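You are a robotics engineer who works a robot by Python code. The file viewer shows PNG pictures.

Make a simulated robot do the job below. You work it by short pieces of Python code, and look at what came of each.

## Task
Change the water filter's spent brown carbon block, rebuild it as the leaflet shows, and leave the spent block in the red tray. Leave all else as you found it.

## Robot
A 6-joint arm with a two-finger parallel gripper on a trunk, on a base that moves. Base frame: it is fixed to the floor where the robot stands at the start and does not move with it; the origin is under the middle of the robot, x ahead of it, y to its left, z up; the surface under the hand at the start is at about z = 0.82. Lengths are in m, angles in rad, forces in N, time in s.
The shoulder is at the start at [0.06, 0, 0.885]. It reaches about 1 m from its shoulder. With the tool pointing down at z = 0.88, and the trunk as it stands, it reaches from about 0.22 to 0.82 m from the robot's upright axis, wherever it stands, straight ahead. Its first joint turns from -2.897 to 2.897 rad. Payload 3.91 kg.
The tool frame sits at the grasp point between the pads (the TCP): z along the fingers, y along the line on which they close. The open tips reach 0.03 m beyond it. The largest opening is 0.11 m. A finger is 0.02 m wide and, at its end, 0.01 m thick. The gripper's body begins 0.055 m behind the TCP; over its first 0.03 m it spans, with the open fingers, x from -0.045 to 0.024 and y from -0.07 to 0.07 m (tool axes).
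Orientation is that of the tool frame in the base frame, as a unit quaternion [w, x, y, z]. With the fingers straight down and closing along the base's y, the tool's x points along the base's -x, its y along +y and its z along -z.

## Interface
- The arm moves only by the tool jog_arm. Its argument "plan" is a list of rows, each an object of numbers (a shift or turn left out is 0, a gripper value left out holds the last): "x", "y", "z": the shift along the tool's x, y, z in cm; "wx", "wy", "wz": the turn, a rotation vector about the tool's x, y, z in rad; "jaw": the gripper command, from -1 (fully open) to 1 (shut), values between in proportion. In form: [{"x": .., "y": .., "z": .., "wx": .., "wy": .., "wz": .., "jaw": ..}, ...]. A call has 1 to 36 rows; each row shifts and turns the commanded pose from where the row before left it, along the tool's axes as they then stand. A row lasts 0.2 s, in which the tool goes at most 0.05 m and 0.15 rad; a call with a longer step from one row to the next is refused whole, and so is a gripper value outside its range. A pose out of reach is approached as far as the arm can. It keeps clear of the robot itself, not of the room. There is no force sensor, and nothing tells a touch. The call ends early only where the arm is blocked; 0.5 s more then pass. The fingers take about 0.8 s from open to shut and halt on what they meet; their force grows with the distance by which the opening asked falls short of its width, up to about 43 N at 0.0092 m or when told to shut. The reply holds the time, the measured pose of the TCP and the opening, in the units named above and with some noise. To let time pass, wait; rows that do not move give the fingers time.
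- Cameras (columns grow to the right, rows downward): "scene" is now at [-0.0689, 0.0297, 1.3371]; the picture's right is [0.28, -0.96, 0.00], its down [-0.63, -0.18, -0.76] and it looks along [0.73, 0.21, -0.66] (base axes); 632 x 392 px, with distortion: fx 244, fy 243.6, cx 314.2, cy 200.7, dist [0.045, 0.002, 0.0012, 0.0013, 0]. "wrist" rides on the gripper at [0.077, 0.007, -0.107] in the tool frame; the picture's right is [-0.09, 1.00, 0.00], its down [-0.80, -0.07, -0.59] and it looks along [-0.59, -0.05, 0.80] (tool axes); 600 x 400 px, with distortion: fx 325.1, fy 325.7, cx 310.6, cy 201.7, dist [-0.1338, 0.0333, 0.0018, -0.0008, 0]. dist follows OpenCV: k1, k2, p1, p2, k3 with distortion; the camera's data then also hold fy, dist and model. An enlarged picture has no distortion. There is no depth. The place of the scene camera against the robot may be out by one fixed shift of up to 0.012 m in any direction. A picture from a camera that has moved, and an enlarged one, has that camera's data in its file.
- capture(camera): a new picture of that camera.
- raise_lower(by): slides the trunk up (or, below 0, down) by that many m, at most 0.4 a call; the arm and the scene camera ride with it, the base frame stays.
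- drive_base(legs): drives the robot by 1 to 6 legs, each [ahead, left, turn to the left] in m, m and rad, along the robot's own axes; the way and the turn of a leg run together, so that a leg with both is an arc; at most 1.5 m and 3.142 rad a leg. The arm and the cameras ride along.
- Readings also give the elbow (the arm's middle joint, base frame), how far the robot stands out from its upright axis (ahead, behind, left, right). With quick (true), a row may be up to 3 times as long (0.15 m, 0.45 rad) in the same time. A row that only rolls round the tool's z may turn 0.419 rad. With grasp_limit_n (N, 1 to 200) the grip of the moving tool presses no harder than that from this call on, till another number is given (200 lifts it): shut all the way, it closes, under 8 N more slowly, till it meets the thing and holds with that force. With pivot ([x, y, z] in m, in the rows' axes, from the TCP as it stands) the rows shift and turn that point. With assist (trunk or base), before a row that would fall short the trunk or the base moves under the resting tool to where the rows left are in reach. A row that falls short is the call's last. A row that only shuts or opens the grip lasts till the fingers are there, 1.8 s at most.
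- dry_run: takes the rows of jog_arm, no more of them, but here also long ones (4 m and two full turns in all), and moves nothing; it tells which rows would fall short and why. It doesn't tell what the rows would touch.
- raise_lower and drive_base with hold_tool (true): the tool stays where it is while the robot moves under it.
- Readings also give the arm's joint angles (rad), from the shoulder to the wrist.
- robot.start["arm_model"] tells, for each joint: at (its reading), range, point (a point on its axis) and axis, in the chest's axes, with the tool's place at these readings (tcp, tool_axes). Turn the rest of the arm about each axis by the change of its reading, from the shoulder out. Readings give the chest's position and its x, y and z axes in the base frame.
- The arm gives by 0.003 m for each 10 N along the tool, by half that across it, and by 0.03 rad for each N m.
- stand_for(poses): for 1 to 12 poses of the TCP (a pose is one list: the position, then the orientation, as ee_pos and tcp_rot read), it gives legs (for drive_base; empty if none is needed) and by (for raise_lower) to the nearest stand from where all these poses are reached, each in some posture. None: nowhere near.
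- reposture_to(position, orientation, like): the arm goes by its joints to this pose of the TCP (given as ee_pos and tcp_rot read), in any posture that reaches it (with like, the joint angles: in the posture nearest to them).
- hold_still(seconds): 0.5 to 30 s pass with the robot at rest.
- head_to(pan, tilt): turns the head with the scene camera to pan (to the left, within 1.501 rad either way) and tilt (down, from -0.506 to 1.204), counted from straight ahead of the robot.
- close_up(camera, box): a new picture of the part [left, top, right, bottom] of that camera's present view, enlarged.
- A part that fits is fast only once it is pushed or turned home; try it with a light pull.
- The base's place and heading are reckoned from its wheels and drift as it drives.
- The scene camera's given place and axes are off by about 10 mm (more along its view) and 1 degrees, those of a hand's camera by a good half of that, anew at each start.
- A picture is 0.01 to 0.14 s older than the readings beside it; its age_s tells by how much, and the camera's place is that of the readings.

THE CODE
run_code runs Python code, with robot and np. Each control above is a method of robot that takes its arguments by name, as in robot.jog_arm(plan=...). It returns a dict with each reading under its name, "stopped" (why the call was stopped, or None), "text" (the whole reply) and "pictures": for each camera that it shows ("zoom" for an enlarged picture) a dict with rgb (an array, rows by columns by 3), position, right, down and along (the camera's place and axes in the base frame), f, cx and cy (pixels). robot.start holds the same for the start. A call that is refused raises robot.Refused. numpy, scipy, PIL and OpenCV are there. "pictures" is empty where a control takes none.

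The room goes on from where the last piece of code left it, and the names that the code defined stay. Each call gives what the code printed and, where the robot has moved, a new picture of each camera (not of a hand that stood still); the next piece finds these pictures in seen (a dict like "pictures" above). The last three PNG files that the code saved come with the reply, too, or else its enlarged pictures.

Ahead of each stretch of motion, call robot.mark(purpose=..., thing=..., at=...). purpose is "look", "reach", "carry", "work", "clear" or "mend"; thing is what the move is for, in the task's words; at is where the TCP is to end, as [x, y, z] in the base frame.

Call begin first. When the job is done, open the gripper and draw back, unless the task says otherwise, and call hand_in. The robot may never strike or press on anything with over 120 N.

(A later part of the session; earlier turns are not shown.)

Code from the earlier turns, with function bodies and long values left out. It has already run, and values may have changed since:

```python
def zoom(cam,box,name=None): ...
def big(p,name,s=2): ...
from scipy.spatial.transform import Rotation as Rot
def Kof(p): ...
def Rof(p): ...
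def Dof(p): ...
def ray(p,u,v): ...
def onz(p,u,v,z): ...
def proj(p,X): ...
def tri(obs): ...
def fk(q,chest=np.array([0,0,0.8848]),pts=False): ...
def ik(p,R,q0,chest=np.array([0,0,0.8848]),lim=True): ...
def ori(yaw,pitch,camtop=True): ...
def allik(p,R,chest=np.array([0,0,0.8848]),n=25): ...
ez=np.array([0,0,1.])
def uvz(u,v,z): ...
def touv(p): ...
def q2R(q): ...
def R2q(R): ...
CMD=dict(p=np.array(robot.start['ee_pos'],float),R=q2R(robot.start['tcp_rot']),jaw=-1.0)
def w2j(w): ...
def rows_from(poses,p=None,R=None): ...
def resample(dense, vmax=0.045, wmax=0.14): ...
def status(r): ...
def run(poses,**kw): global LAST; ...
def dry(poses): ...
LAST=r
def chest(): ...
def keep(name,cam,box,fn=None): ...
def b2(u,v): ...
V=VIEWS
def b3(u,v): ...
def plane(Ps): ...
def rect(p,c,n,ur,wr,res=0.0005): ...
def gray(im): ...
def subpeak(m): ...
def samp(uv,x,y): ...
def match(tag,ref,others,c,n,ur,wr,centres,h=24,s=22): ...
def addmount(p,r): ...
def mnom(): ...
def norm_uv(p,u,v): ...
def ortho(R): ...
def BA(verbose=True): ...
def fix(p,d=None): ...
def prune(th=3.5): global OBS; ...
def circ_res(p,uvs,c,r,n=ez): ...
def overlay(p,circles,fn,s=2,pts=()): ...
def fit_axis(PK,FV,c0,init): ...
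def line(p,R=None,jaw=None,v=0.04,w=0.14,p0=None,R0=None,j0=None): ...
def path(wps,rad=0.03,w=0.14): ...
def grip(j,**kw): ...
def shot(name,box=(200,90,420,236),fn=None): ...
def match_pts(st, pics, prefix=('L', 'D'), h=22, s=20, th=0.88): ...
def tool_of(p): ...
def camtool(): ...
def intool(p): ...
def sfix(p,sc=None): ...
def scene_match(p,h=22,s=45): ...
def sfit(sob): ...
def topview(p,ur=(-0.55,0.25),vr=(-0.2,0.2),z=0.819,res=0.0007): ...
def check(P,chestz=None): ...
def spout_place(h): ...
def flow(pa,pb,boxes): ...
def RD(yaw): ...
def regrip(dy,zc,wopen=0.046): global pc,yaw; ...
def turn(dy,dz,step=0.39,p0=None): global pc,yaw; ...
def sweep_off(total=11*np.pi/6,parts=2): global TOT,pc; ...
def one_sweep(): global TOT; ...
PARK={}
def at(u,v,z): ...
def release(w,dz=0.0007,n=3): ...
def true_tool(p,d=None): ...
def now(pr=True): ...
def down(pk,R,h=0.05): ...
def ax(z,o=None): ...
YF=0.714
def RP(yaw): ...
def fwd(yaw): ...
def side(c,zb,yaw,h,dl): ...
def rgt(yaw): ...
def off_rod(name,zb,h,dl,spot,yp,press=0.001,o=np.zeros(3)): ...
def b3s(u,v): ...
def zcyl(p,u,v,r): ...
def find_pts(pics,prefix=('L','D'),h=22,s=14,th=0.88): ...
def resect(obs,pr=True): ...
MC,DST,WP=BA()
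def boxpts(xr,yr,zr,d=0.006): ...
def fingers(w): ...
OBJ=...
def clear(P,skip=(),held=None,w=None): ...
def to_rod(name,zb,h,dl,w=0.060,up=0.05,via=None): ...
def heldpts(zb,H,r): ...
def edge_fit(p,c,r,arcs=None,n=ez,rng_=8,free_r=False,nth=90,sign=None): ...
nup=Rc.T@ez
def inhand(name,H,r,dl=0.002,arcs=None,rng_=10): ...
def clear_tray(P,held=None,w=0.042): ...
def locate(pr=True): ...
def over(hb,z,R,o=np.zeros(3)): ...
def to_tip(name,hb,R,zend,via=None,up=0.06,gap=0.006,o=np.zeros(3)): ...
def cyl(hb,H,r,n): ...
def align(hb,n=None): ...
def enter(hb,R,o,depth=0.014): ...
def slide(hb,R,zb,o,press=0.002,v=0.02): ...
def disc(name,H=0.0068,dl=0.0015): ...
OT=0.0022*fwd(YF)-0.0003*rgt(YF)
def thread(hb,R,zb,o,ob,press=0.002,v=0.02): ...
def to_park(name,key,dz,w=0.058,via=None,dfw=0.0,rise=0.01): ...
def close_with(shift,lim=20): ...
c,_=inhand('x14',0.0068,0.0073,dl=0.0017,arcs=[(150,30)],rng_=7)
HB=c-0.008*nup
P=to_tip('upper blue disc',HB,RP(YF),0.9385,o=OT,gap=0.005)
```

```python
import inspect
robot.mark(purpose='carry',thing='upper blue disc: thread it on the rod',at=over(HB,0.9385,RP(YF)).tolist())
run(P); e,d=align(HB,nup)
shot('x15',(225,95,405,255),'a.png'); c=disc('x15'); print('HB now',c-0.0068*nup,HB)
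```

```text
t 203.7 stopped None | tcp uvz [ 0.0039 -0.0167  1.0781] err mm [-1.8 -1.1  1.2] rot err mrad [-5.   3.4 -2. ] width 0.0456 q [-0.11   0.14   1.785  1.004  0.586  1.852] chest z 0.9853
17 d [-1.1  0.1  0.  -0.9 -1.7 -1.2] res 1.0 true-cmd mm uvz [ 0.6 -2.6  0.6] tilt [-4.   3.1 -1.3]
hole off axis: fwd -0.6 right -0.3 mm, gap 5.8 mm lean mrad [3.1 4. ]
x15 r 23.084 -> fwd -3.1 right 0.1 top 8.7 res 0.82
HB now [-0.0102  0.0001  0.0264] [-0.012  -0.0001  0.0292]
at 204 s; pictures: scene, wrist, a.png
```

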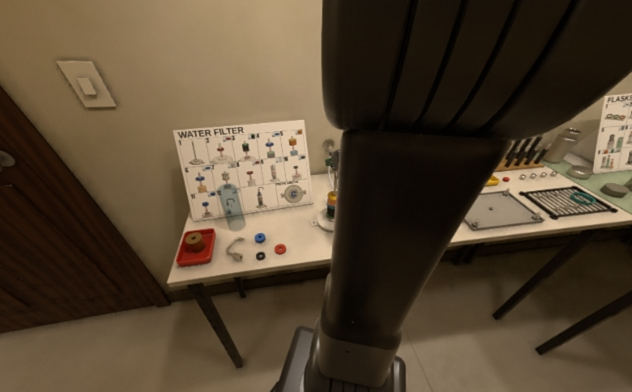

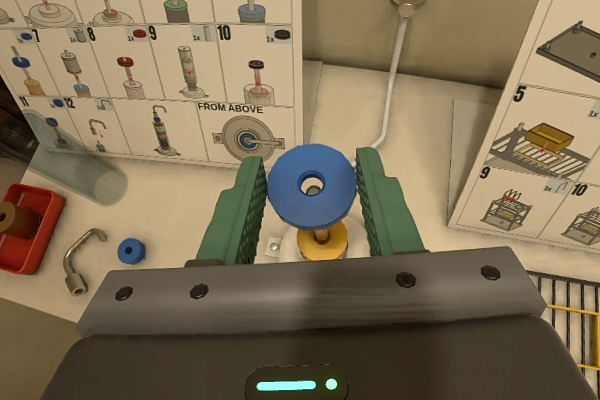

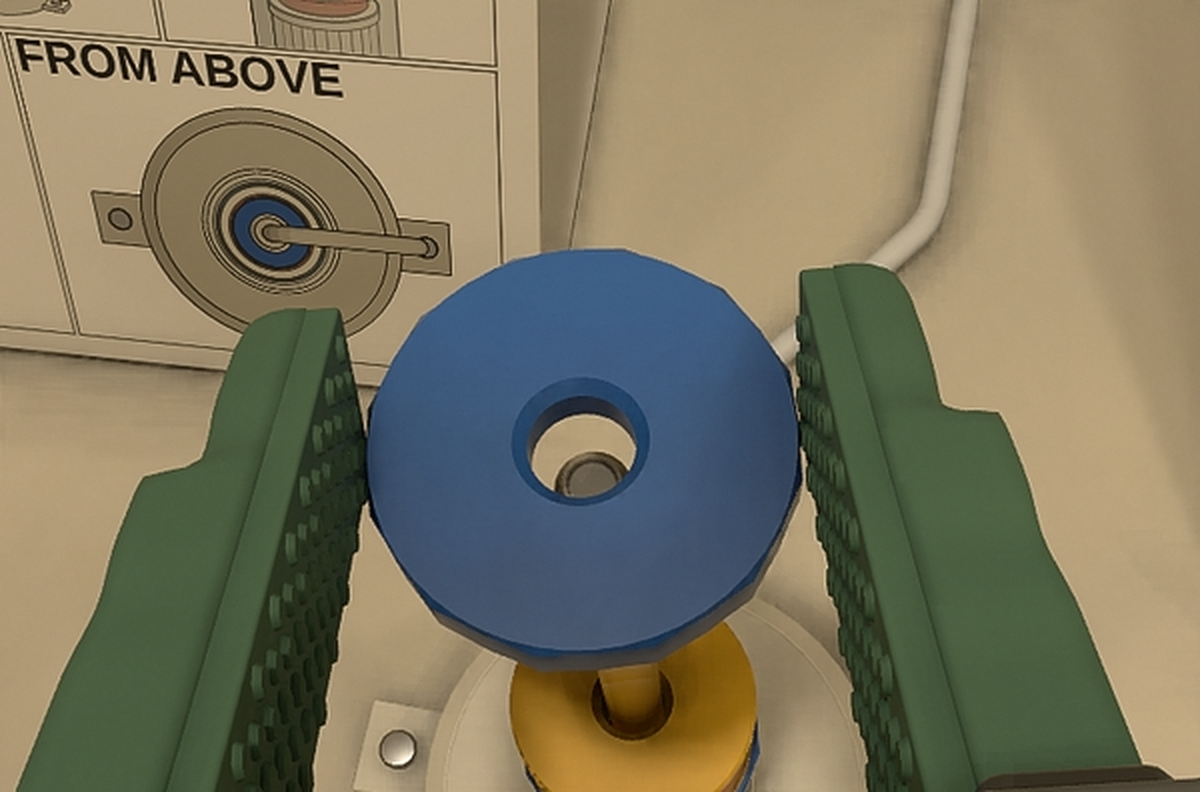

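```python
print([ (k,V[k]['f'],V[k]['cx'],V[k]['cy']) for k in ('x13','x14','x15')])
disc('x14'); disc('x15')
print(flow(V['x14'],V['x15'],[(250,180,330,215),(120,160,180,240),(400,135,460,210)]))
big(V['x14'],'b.png')
p=intool(V['x15'])
th=np.linspace(0,2*np.pi,73);a=np.cross(nup,[0,1,0]);a/=np.linalg.norm(a);b=np.cross(nup,a)
pts=[HB+0.008*nup+0.0065*(np.cos(t)*a+np.sin(t)*b) for t in th[::6]]+[HB+0.0068*nup+0.0228*(np.cos(t)*a+np.sin(t)*b) for t in th[::4]]
overlay(p,[],'a.png',pts=pts)
```

```text
[('x13', 1054.7, 284.8, 253.6), ('x14', 1054.7, 284.8, 253.6), ('x15', 786.6, 288.5, 265.2)]
x14 r 22.876 -> fwd -2.3 right -0.0 top 7.3 res 0.45
x15 r 23.084 -> fwd -3.1 right 0.1 top 8.7 res 0.82
[None, None, (-16.46, -18.92, 0.433)]
at 204 s; pictures: b.png, a.png
```

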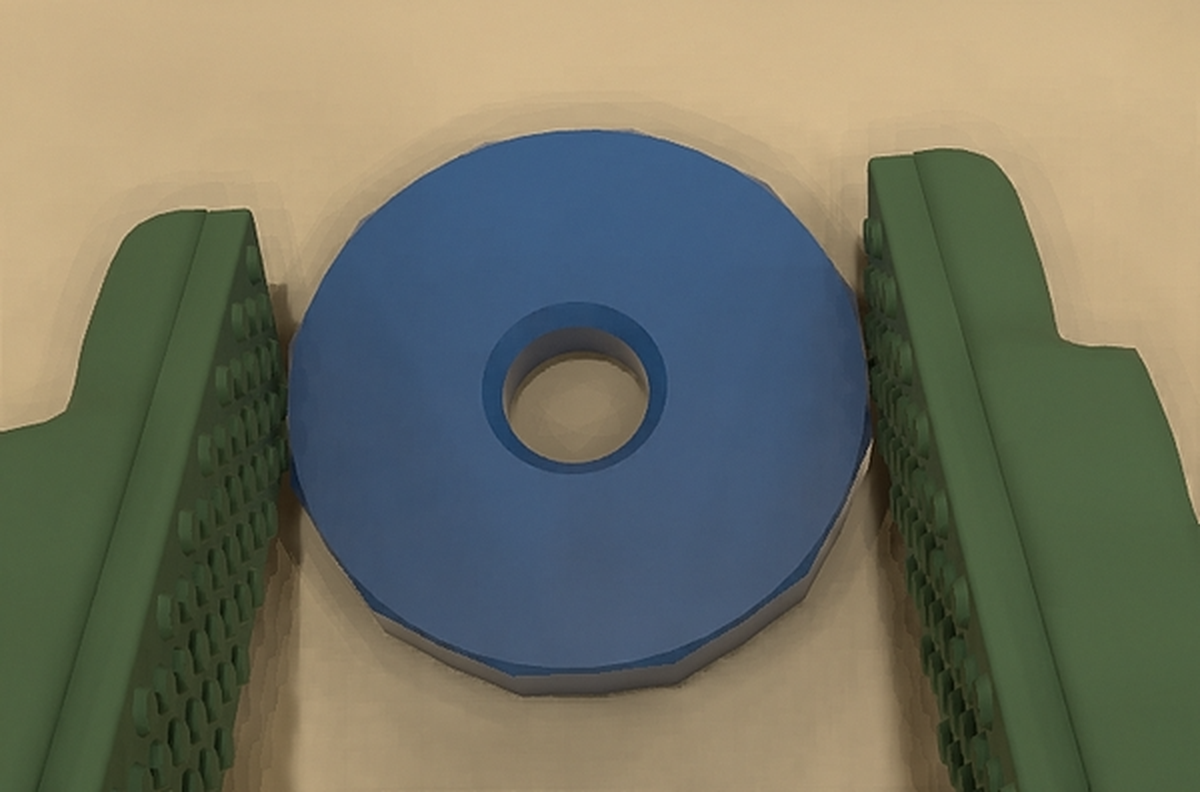

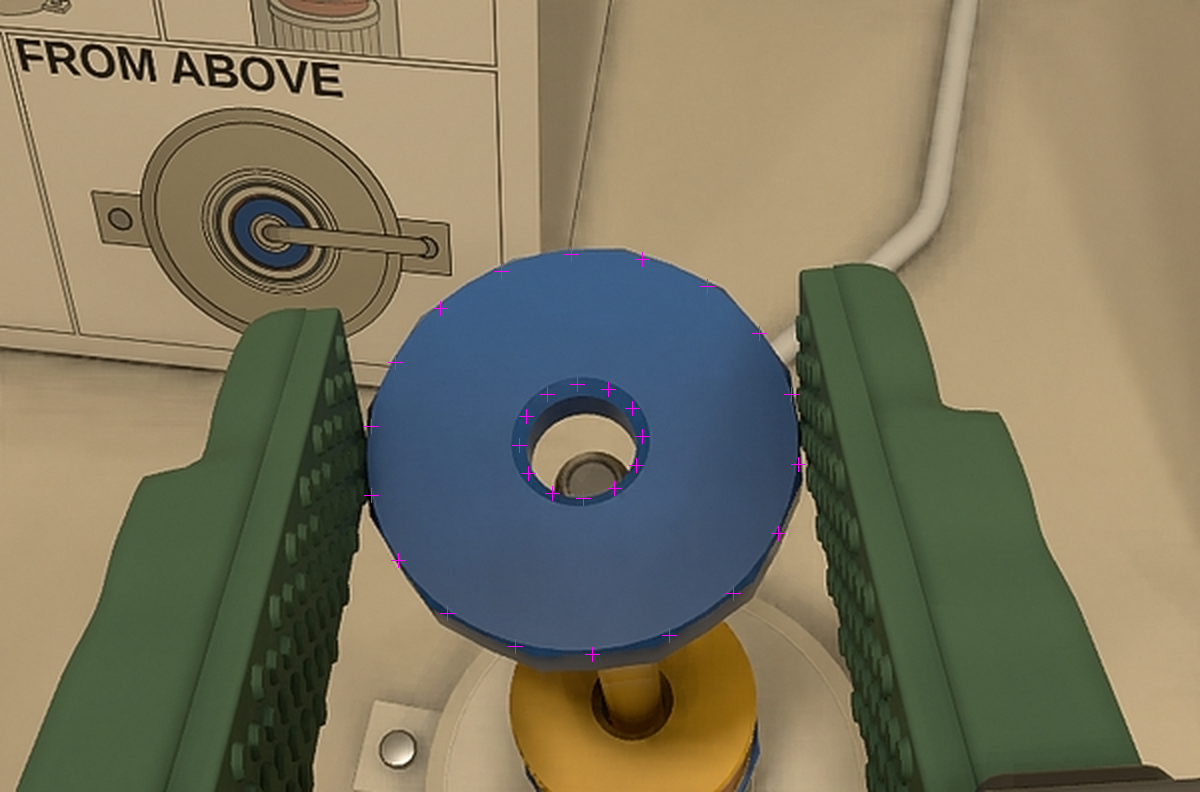

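```python
thread(HB,RP(YF),0.9385,OT-e*0.7,0.001*fwd(YF))
shot('x16',(225,95,405,215),'a.png'); disc('x16')
```

```text
t 206.2 stopped None | tcp uvz [ 0.0039 -0.0168  0.9652] err mm [-1.2 -0.1  2.3] rot err mrad [-0.3 -1.5 -3.2] width 0.0456 q [-0.003  0.38   1.897  1.531  0.567  1.168] chest z 0.9853
true uvz [ 0.0051 -0.016   0.9649] err mm (u,v,z) [ 0.8 -0.3  2. ] tilt mrad [-1.1  0.4 -2.1]
bottom at [0.0006 0.0006 0.9385]
x16 r 22.992 -> fwd -2.7 right 0.1 top 8.1 res 0.92
at 206 s; pictures: scene, wrist, a.png
```

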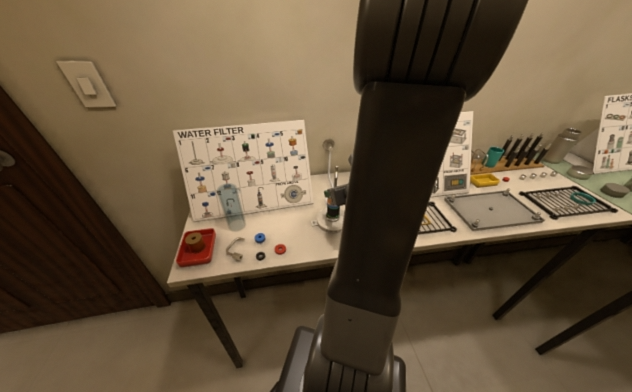

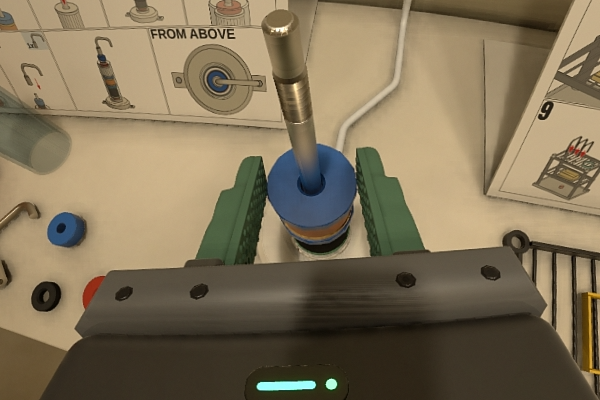

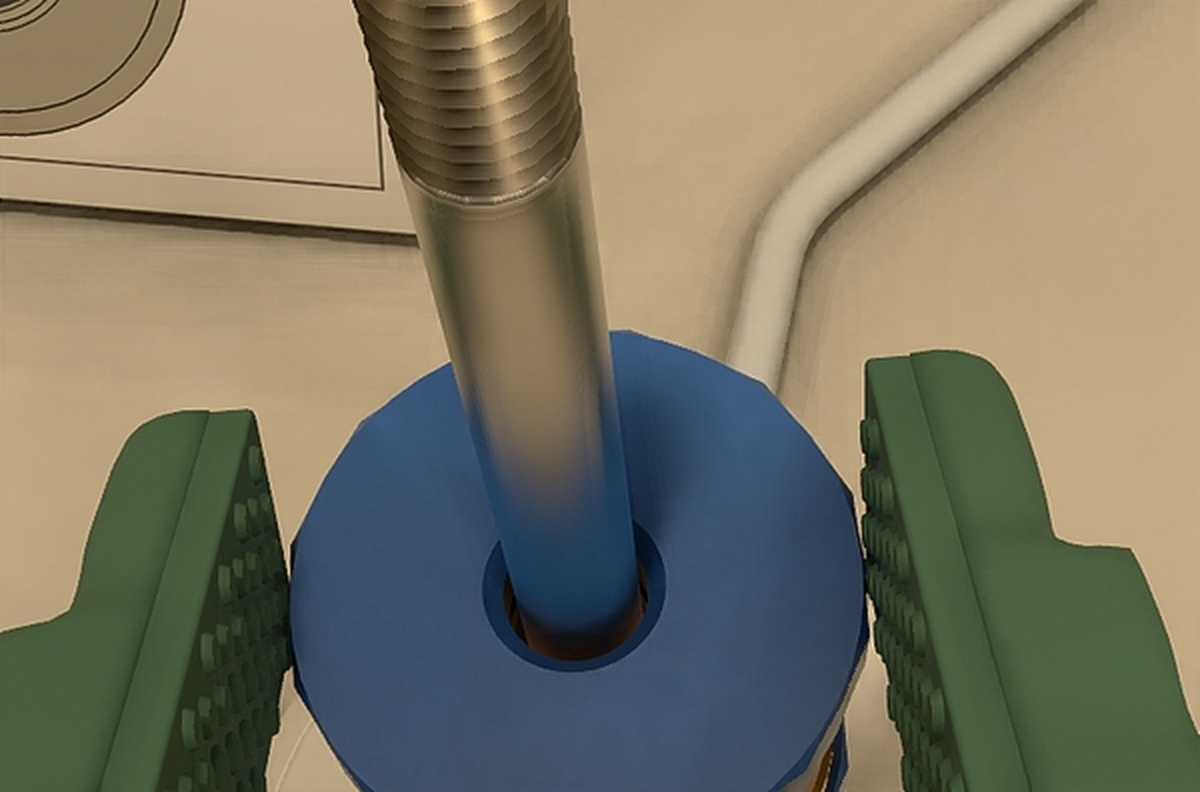

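```python
robot.mark(purpose='clear',thing='upper blue disc',at=(CMD['p']+ez*0.001).tolist())
release(0.058,0.001)
shot('x17',(225,95,405,215),'a.png'); print(flow(V['x16'],V['x17'],[(235,270,340,345)]))
OBJ['stack']=(0,0,0.024,0.947)
big(V['wha'],'b.png');big(V['wia'],'c.png')
for k in ('wha','wia'): print(k,V[k]['cmd'][0],V[k]['tcp'][0],V[k]['width'])
print(PARK['white'][0])
P=to_park('white pleated cartridge','white',0.0,w=0.058,dfw=0.001,rise=0.01)
check(P);clear(P,skip=('white',));clear(P)
print(np.array([touv(p[0]) for p in P]).round(3))
```

```text
t 207.1 stopped None | tcp uvz [ 0.0039 -0.0172  0.9647] err mm [-1.6 -0.3  0.8] rot err mrad [ 0.7  0.8 -2. ] width 0.0578 q [-0.003  0.38   1.899  1.531  0.567  1.166] chest z 0.9853
[(-0.16, -4.25, 0.997)]
wha [ 0.465  -0.0169  0.8482] [ 0.4644 -0.019   0.8496] 0.0409
wia [ 0.465  -0.0169  0.8482] [ 0.4645 -0.0173  0.85  ] 0.0583
[ 0.465  -0.0169  0.8482]
rows 11 max step 0.12 min [0.03 0.31 1.93 1.48 0.59 0.49 0.  ] max [0.446 0.729 2.008 1.787 0.82  1.151 0.   ]
clear mm {'table': np.float64(4.0), 'stack': np.float64(4.9), 'rk': np.float64(10.2), 'rod': np.float64(23.9)}
clear mm {'table': np.float64(4.0), 'stack': np.float64(4.9), 'white': np.float64(6.0), 'rk': np.float64(10.2), 'rod': np.float64(23.9)}
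[[ 0.009 -0.032  0.967]
 [ 0.015 -0.054  0.971]
 [ 0.026 -0.074  0.968]
 [ 0.05  -0.085  0.95 ]
 [ 0.078 -0.095  0.928]
 [ 0.096 -0.102  0.909]
 [ 0.102 -0.104  0.891]
 [ 0.102 -0.104  0.873]
 [ 0.102 -0.104  0.858]
 [ 0.102 -0.104  0.853]
 [ 0.102 -0.104  0.848]]
at 207 s; pictures: scene, wrist, a.png, b.png, c.png
```

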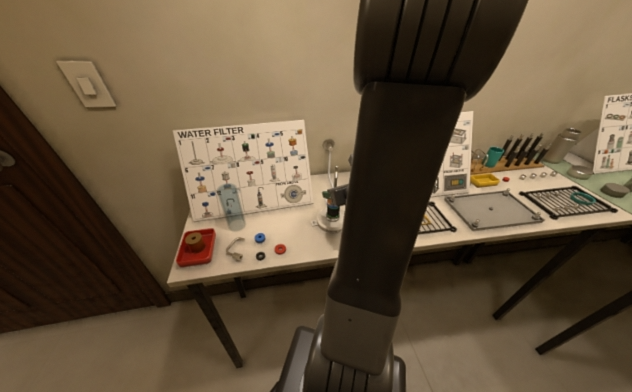

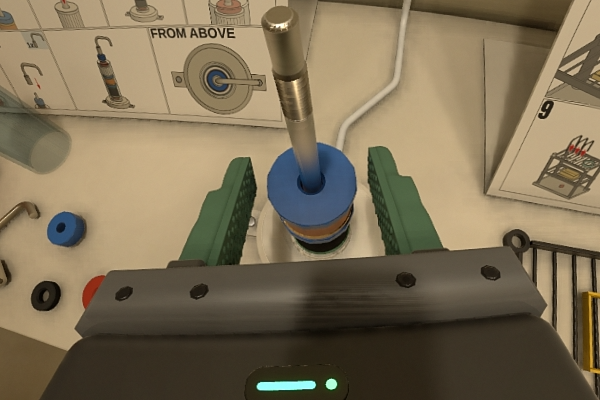

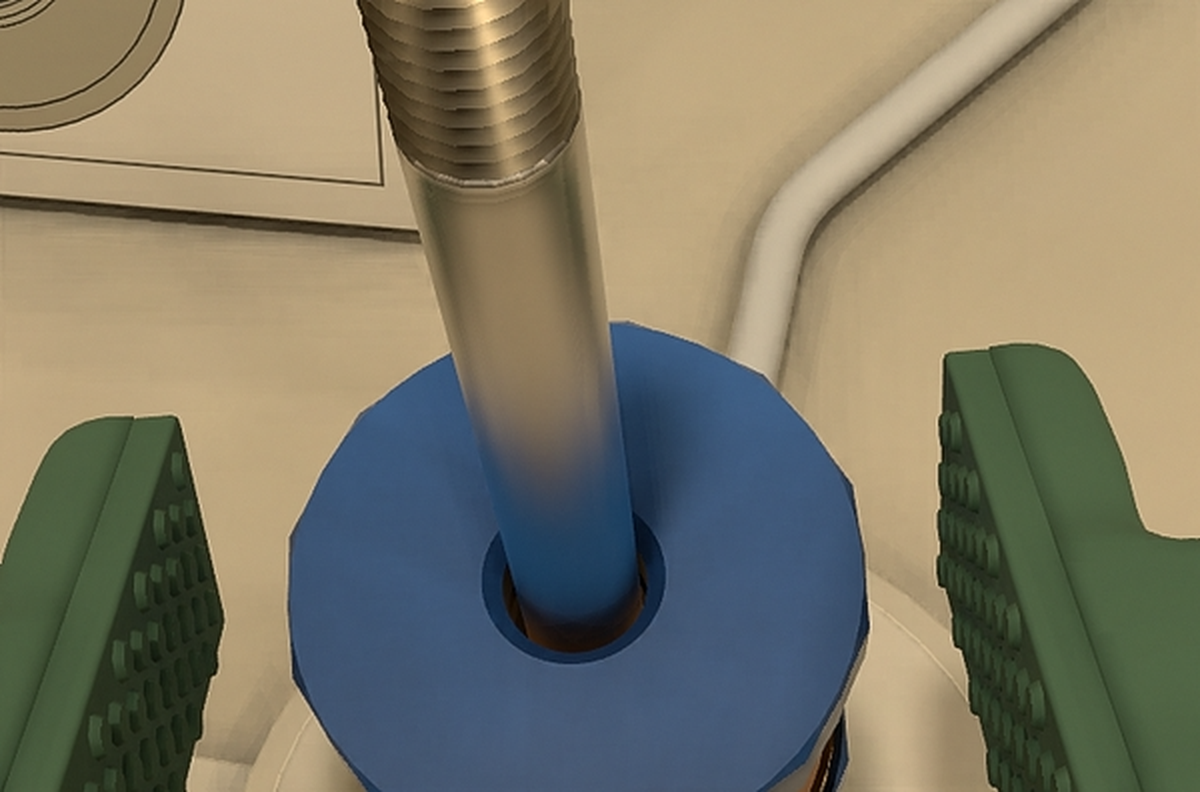

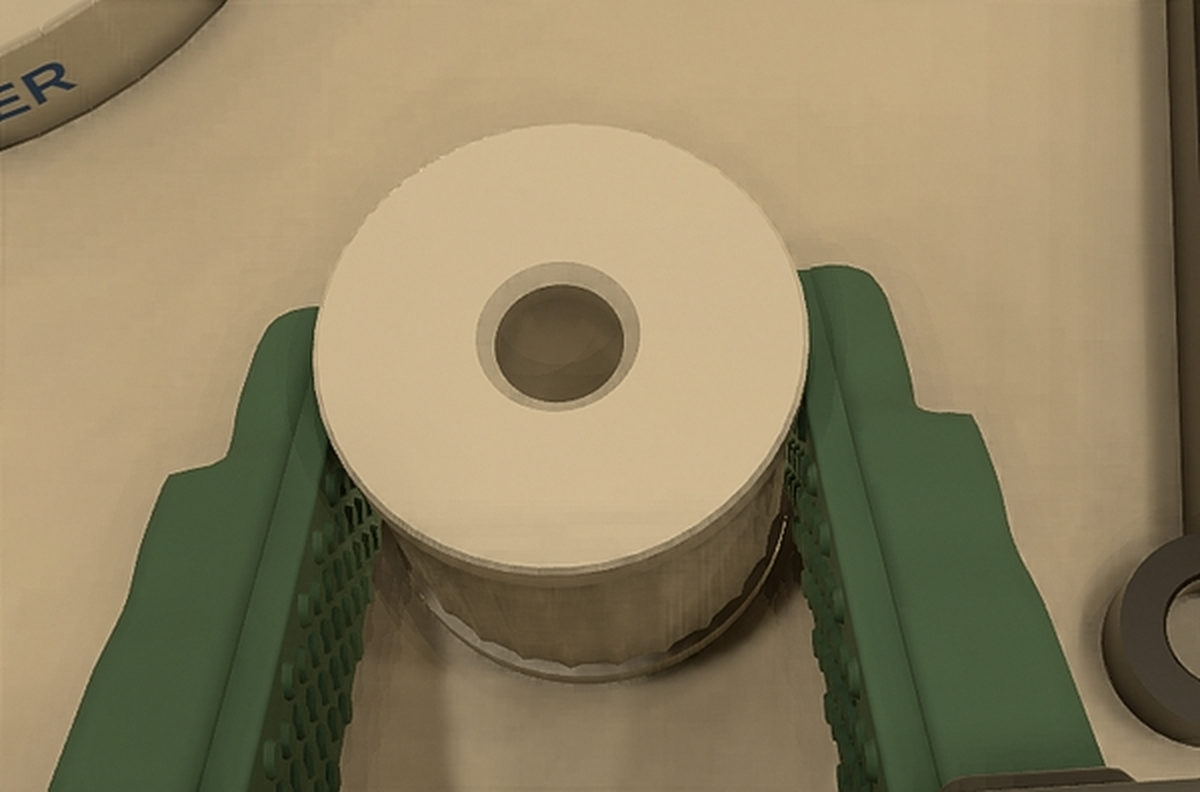

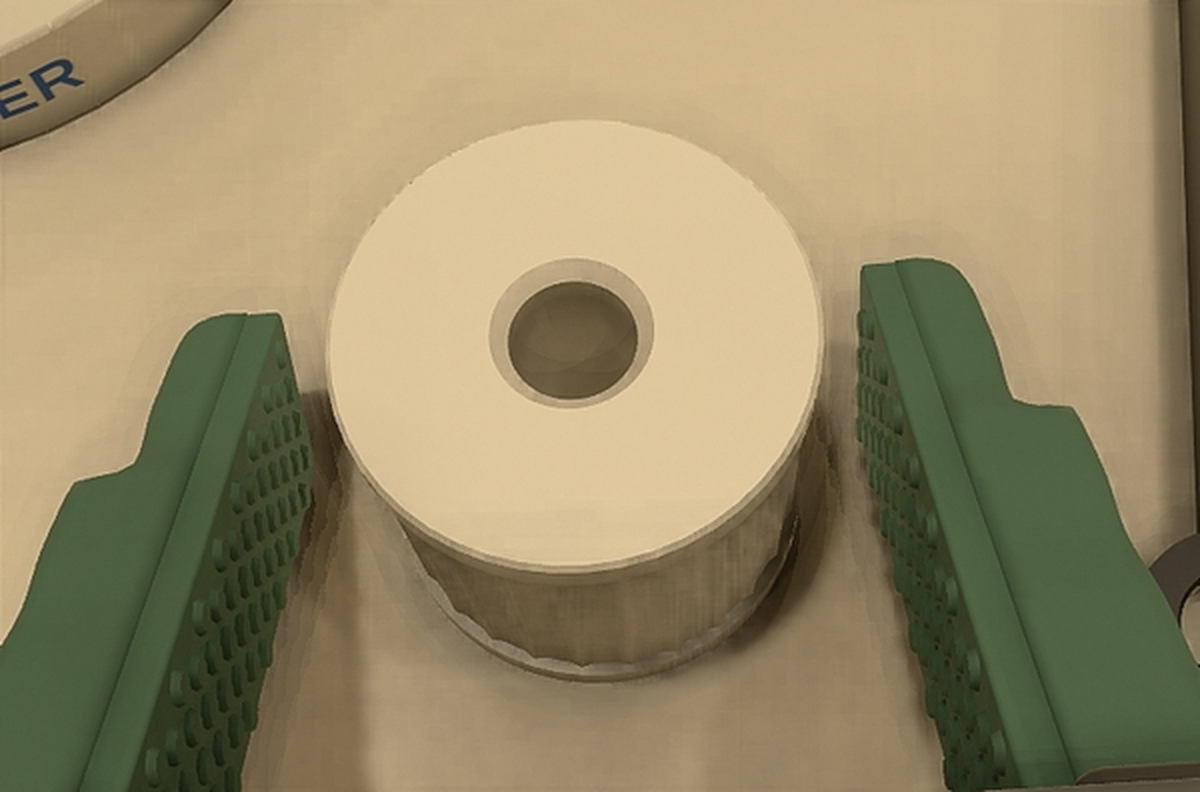

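```python
run(P)
shot('x18',(225,95,405,255),'a.png')
print(flow(V['wia'],V['x18'],[(235,120,340,215)]), flow(V['wha'],V['x18'],[(230,120,335,215)]))
inhand('wha',0.034,0.021,0.004);inhand('wia',0.034,0.021,0.004);inhand('x18',0.034,0.021,0.004)
```

```text
t 209.9 stopped None | tcp uvz [ 0.1037 -0.1065  0.849 ] err mm [-1.8 -2.6  0.8] rot err mrad [-3.6 -1.6 -0.7] width 0.0578 q [0.452 0.723 2.011 1.782 0.822 0.485] chest z 0.983
[(-1.21, -2.36, 0.999)] [(5.6, -3.84, 0.998)]
wha fwd -3.2 right -0.1 up 34.0 r 21.94 res 0.18 90
wia fwd -3.0 right 1.1 up 34.0 r 22.05 res 0.19 90
x18 fwd -2.5 right 0.9 up 34.0 r 22.14 res 0.29 90
at 210 s; pictures: scene, wrist, a.png
```

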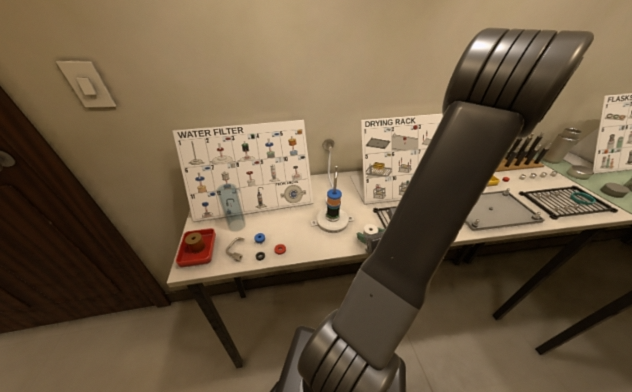

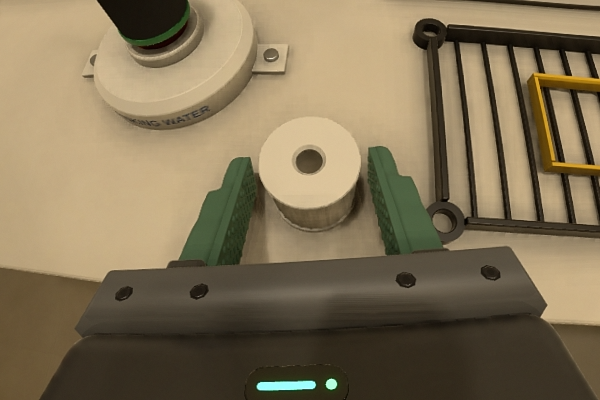

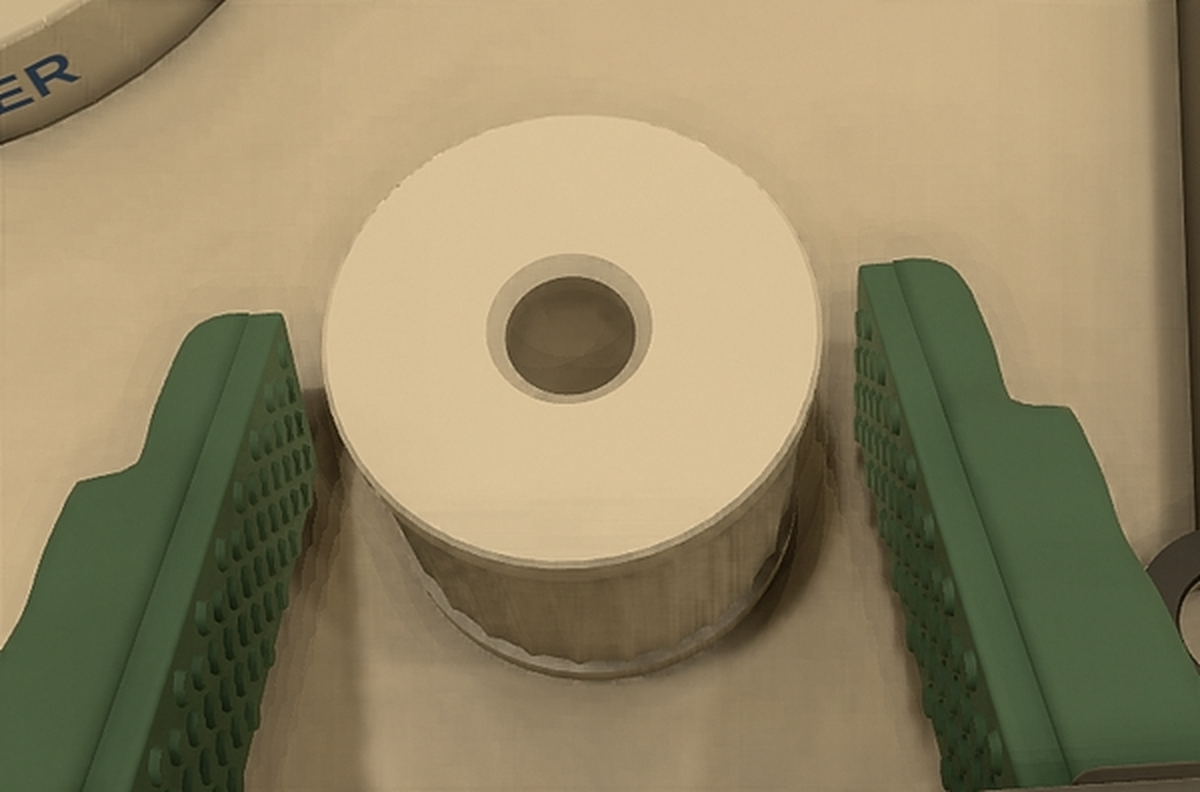

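```python
close_with(0.0012*fwd(0.6)+0.0009*rgt(0.6),20)
shot('x19',(225,95,405,255),'a.png')
c,r=inhand('x19',0.034,0.022,0.004)
c2,r2=inhand('x19',0.0345,0.022,0.004)
print(flow(V['wha'],V['x19'],[(230,120,335,215)]))
now()
```

```text
t 211.7 stopped None | tcp uvz [ 0.1036 -0.1047  0.849 ] err mm [-1.7 -1.7  0.8] rot err mrad [-0.1  2.3 -0.9] width 0.0411 q [0.449 0.719 2.004 1.775 0.819 0.503] chest z 0.983
x19 fwd -4.3 right -0.2 up 34.0 r 22.18 res 0.24 90
x19 fwd -4.1 right -0.1 up 34.5 r 21.78 res 0.37 90
[(-0.27, 5.53, 0.996)]
true uvz [ 0.1054 -0.1039  0.8486] err mm (u,v,z) [ 2.6 -1.5  0.4] tilt mrad [-1.2  1.9 -1.3]
at 212 s; pictures: scene, wrist, a.png
```

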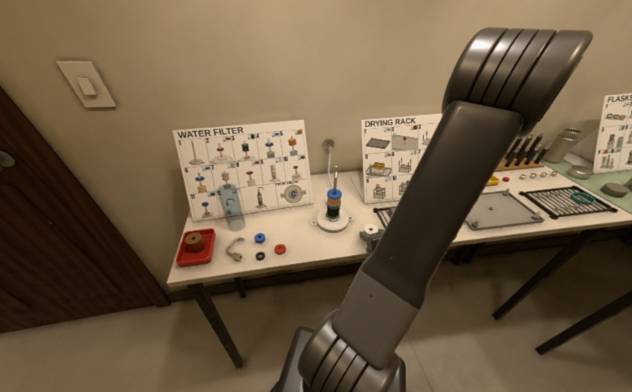

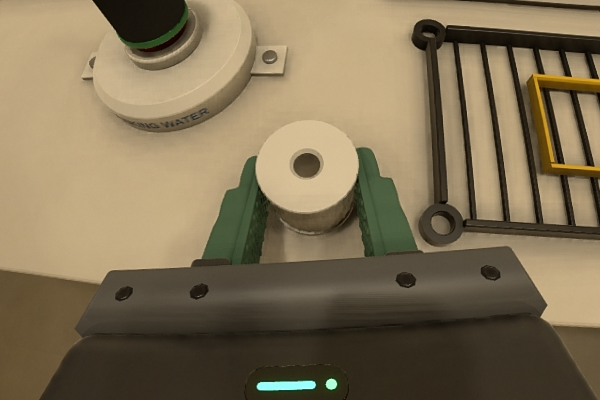

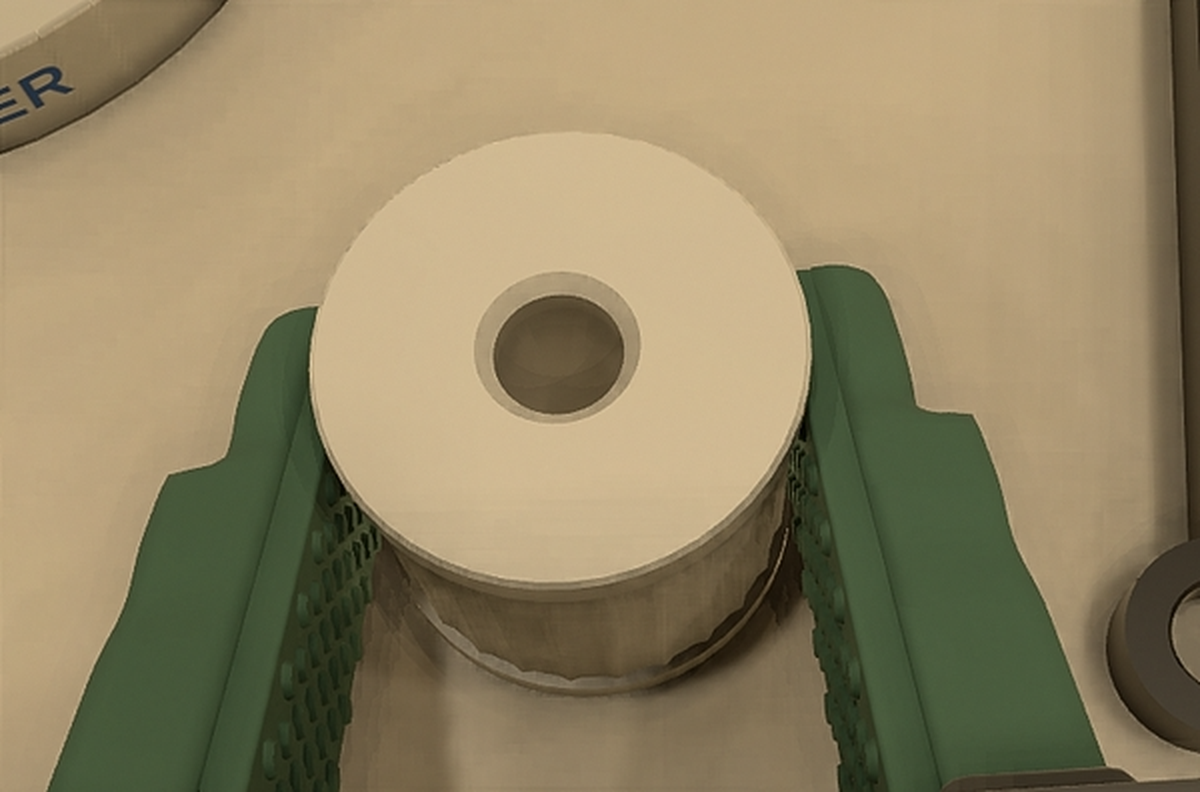

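```python
HB=c2-0.0395*nup
OBJ.pop('white',None)
P=to_tip('white pleated cartridge',HB,RP(YF),0.9465,o=OT,gap=0.005,up=0.08)
check(P);clear(P,held=cyl(HB,0.04,0.022,nup),w=0.041)
print(robot.dry_run(plan=rows_from(P))['text'][:200])
```

```text
rows 12 max step 0.24 min [-0.13  0.08  1.75  0.91  0.59  0.59  0.  ] max [0.433 0.657 2.002 1.728 0.8   1.97  0.   ]
clear mm {'table': np.float64(8.2), 'rod': np.float64(15.5), 'rk': np.float64(21.9)}
every row is in reach
at 212 s; pictures: scene, wrist
```

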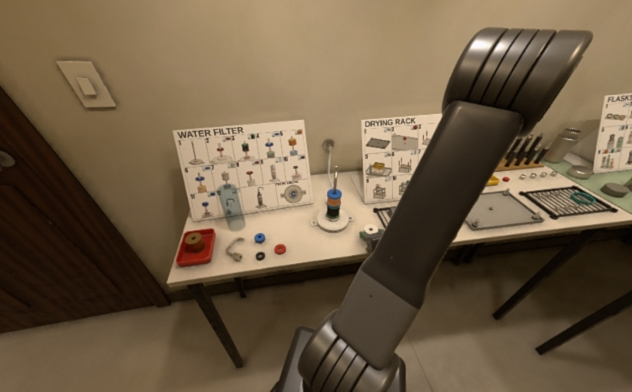

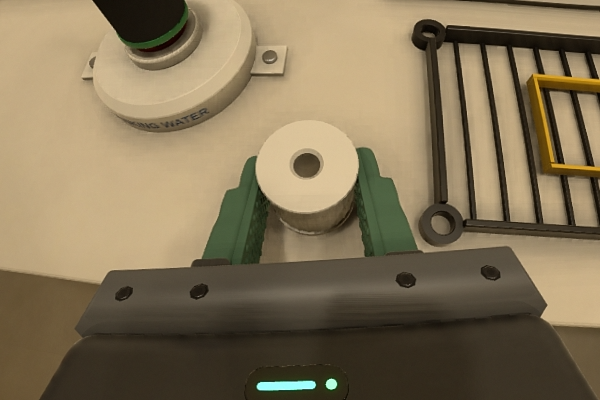

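```python
run(P); e,d=align(HB,nup)
shot('x20',(225,95,405,255),'a.png'); inhand('x20',0.0345,0.022,0.004)
print(flow(V['x19'],V['x20'],[(230,125,335,220)]))
```

```text
t 215.2 stopped None | tcp uvz [ 0.0026 -0.0132  1.0814] err mm [-0.9  0.2  0.7] rot err mrad [-5.   3.4 -2. ] width 0.0411 q [-0.124  0.14   1.775  0.981  0.581  1.881] chest z 0.9843
17 d [-1.6 -0.  -0.3 -1.8 -0.1 -0.6] res 0.9 true-cmd mm uvz [-0.2 -1.   0.4] tilt [-5.3  2.7 -2.6]
hole off axis: fwd 1.1 right -0.6 mm, gap 5.6 mm lean mrad [2.7 5.3]
x20 fwd -4.5 right -0.1 up 34.5 r 22.07 res 0.18 90
[(0.1, 0.33, 0.992)]
at 215 s; pictures: scene, wrist, a.png
```

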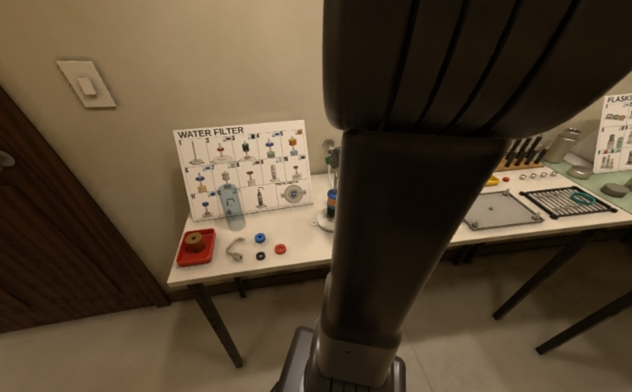

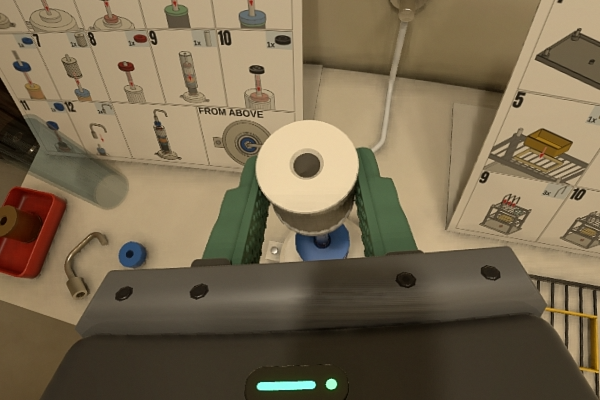

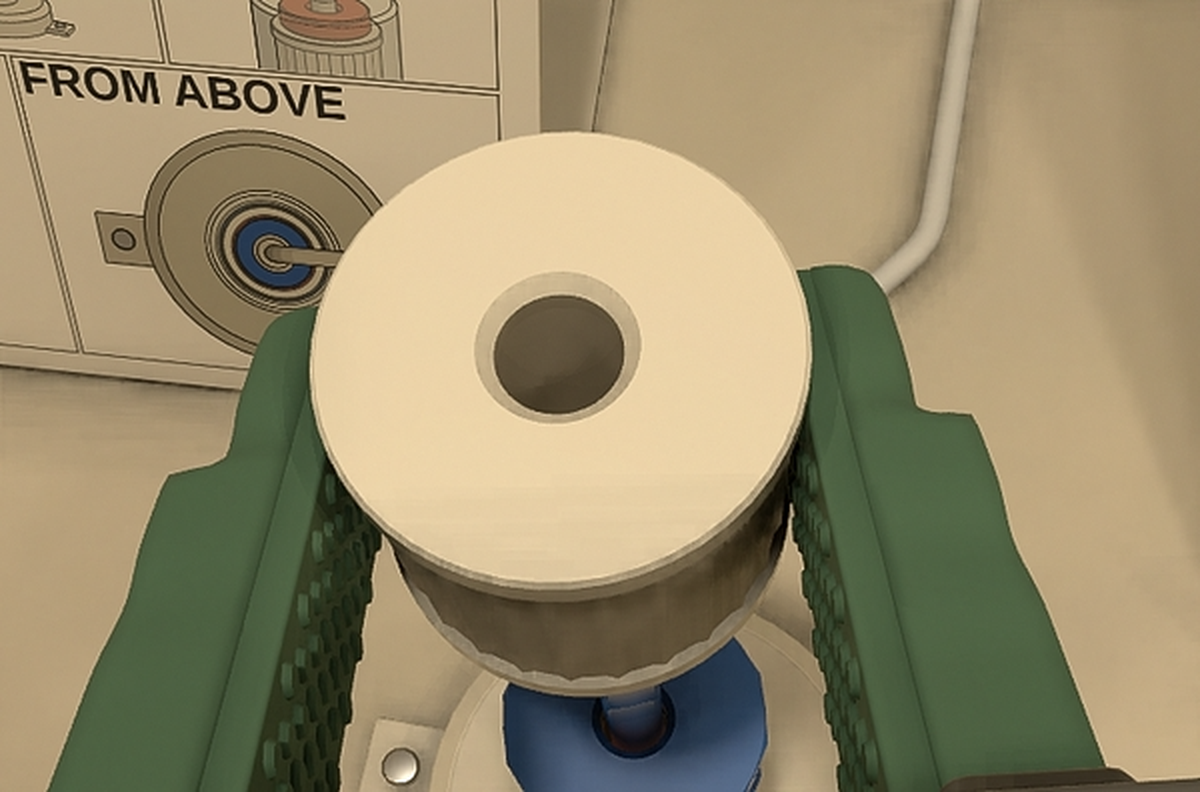

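```python
thread(HB,RP(YF),0.9465,OT-e*0.7,0.0008*fwd(YF))
shot('x21',(225,95,405,255),'a.png'); print(flow(V['x20'],V['x21'],[(150,130,215,240),(350,130,415,240)]))
```

```text
t 217.7 stopped None | tcp uvz [ 0.0041 -0.0147  0.9758] err mm [-0.9 -0.7  1.1] rot err mrad [-3.4  4.1 -1.2] width 0.0411 q [-0.023  0.354  1.881  1.47   0.553  1.251] chest z 0.9843
true uvz [ 0.0042 -0.0132  0.9747] err mm (u,v,z) [ 0.4  0.5 -0. ] tilt mrad [-4.5  2.  -1. ]
bottom at [0.0003 0.0011 0.9444]
[(-0.03, 0.09, 0.926), (0.02, 0.06, 0.999)]
at 218 s; pictures: scene, wrist, a.png
```

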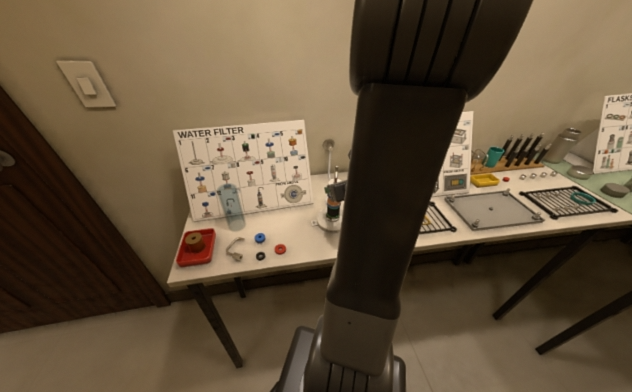

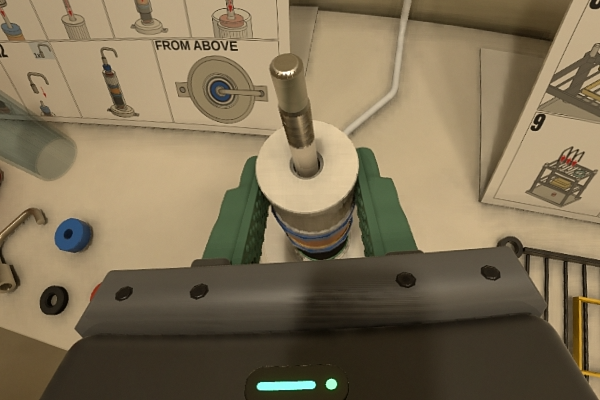

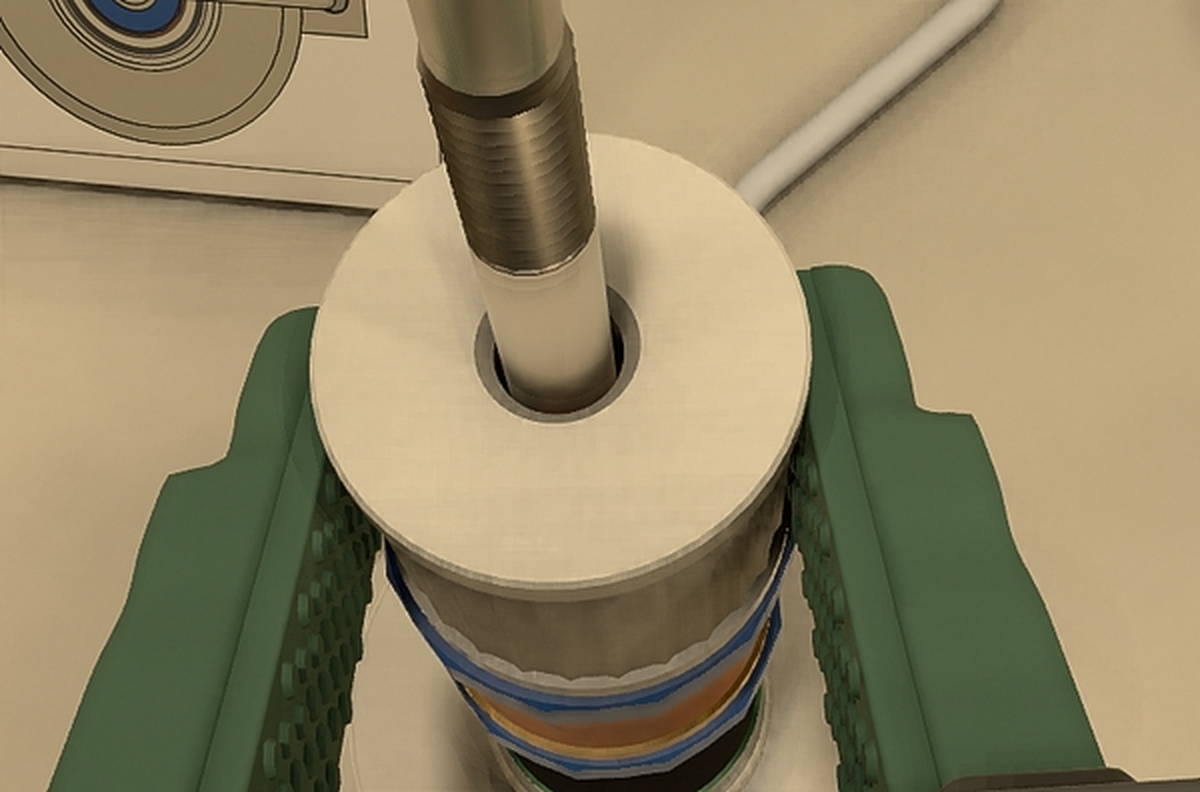

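```python
e2,d2=align(HB,nup)
for k in ('wfa','wga','x21'):
    p=V[k]; print(k,p['f'],p['cmd'][0],touv(p['tcp'][0]),p['width'])
    try:
        c,r=inhand(k,0.0345,0.022,0.004,arcs=[(120,60)])
        pt,Rt=tool_of(p); print('  top',touv(pt+Rt@c),'tip px',proj(fix(p),WP['tip']))
    except Exception as ex: print(ex)
big(V['wga'],'b.png')
```

```text
11 d [-1.5 -0.7  1.5  0.3 -0.4 -1.6] res 20.3 true-cmd mm uvz [ 0.4 -1.2  1.5] tilt [-4.1  1.6 -2.5]
hole off axis: fwd -0.5 right 0.2 mm, gap -99.2 mm lean mrad [1.6 4.1]
wfa 557.1 [0.5036 0.1109 0.9762] [ 0.0042 -0.0158  0.9772] 0.0622
wfa fwd -3.6 right -0.6 up 34.5 r 21.77 res 0.33 76
  top [0.0001 0.0003 0.9869] tip px [[245.8623  60.7638]]
wga 557.1 [0.5036 0.1109 0.9762] [ 0.0046 -0.0159  0.9772] 0.0409
wga fwd -3.5 right -0.1 up 34.5 r 21.85 res 0.22 75
  top [0.0008 0.0003 0.9855] tip px [[243.2284  51.1165]]
x21 786.6 [0.5042 0.1113 0.9747] [ 0.0041 -0.0147  0.9758] 0.0411
x21 fwd -4.5 right -0.1 up 34.5 r 22.07 res 0.24 76
  top [0.0003 0.0009 0.9839] tip px [[221.3753 -73.6887]]
at 218 s; pictures: b.png
```

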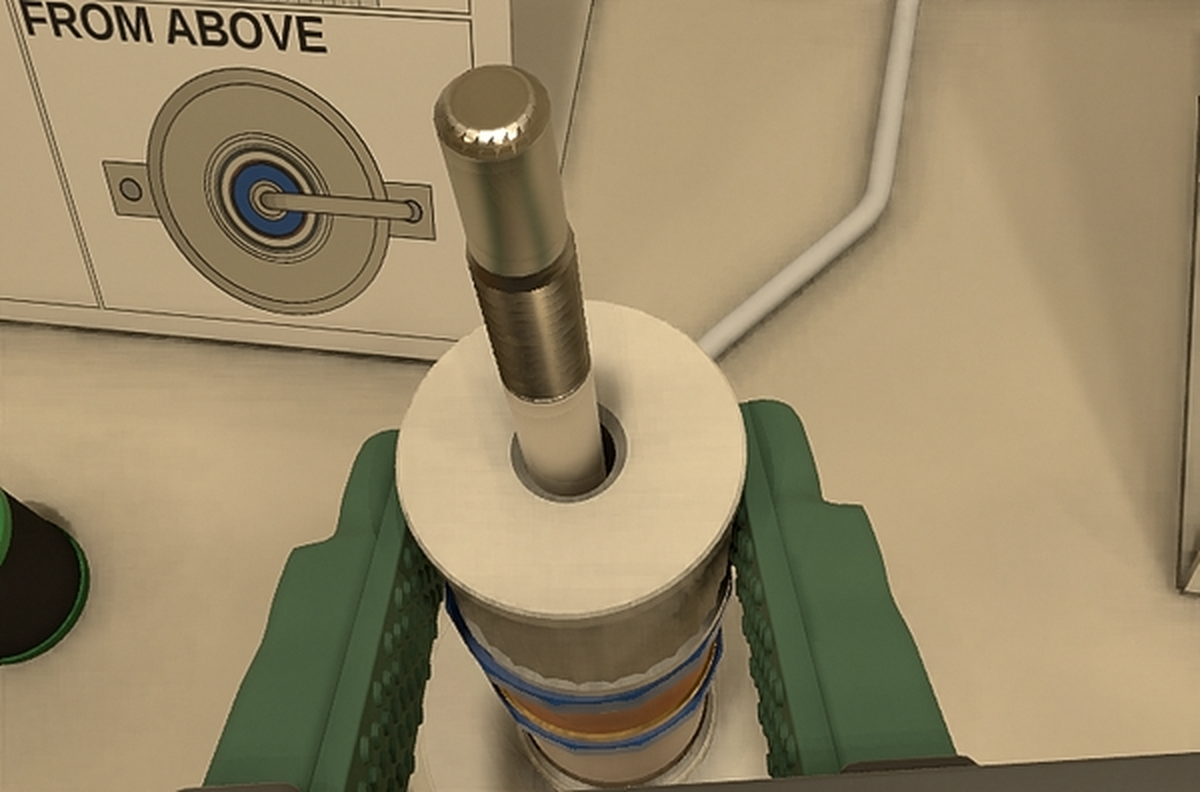

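```python
robot.mark(purpose='clear',thing='white pleated cartridge',at=CMD['p'].tolist())
release(0.058,0.0)
shot('x22',(225,95,405,255),'a.png'); print(flow(V['x21'],V['x22'],[(230,190,335,230)]))
OBJ['stack']=(0,0,0.024,0.987)
big(V['wca'],'b.png');big(V['wea'],'c.png')
for k in ('wba','wca','wda','wea'): print(k,V[k]['f'],touv(V[k]['cmd'][0]),touv(V[k]['tcp'][0]),V[k]['width'])
pk,R,_=PARK['red']
Rm=Rot.from_matrix(np.array([CMD['R'],R])).mean().as_matrix()
P=path([(CMD['p']-fwd(YF)*0.06+ez*0.01,None,None,0.025,0.02),(uvz(-0.09,-0.10,0.975),Rm,w2j(0.052),0.04,0.04),(pk+ez*0.055,R,w2j(0.048),0.04,0.022),(pk+ez*0.008,None,None,0.02,0),(pk,None,None,0.004)])
check(P);clear(P)
print(np.array([touv(p[0]) for p in P]).round(3))
print(robot.dry_run(plan=rows_from(P))['text'][:200])
```

```text
t 218.8 stopped None | tcp uvz [ 0.0041 -0.0153  0.9753] err mm [-1.4 -1.   0.6] rot err mrad [-3.4  4.1 -1.2] width 0.0582 q [-0.023  0.354  1.883  1.47   0.553  1.25 ] chest z 0.9843
[(2.25, -4.08, 0.996)]
wba 838.6 [-0.001   0.0008  1.016 ] [-0.0011 -0.0007  1.0172] 0.0495
wca 1045.7 [-0.001   0.0008  1.016 ] [-0.0009 -0.0005  1.0173] 0.035
wda 1045.7 [-0.185  -0.0948  0.8485] [-0.1855 -0.0975  0.8505] 0.035
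wea 1045.7 [-0.185  -0.0948  0.8492] [-0.1852 -0.098   0.8509] 0.0481
rows 16 max step 0.32 min [-0.88  0.15  1.88  0.    0.48  1.23  0.  ] max [0.06  0.586 2.025 1.467 0.802 2.721 0.   ]
clear mm {'table': np.float64(-0.5), 'stack': np.float64(4.9), 'red': np.float64(5.1), 'washer': np.float64(15.7), 'rod': np.float64(23.9)}
[[ 0.008 -0.03   0.978]
 [ 0.015 -0.053  0.982]
 [ 0.009 -0.073  0.984]
 [-0.016 -0.081  0.982]
 [-0.042 -0.088  0.979]
 [-0.068 -0.094  0.976]
 [-0.092 -0.097  0.968]
 [-0.116 -0.098  0.955]
 [-0.139 -0.097  0.938]
 [-0.162 -0.096  0.921]
 [-0.18  -0.095  0.903]
 [-0.185 -0.095  0.885]
 [-0.185 -0.095  0.866]
 [-0.185 -0.095  0.856]
 [-0.185 -0.095  0.852]
 [-0.185 -0.095  0.848]]
every row is in reach
at 219 s; pictures: scene, wrist, a.png, b.png, c.png
```

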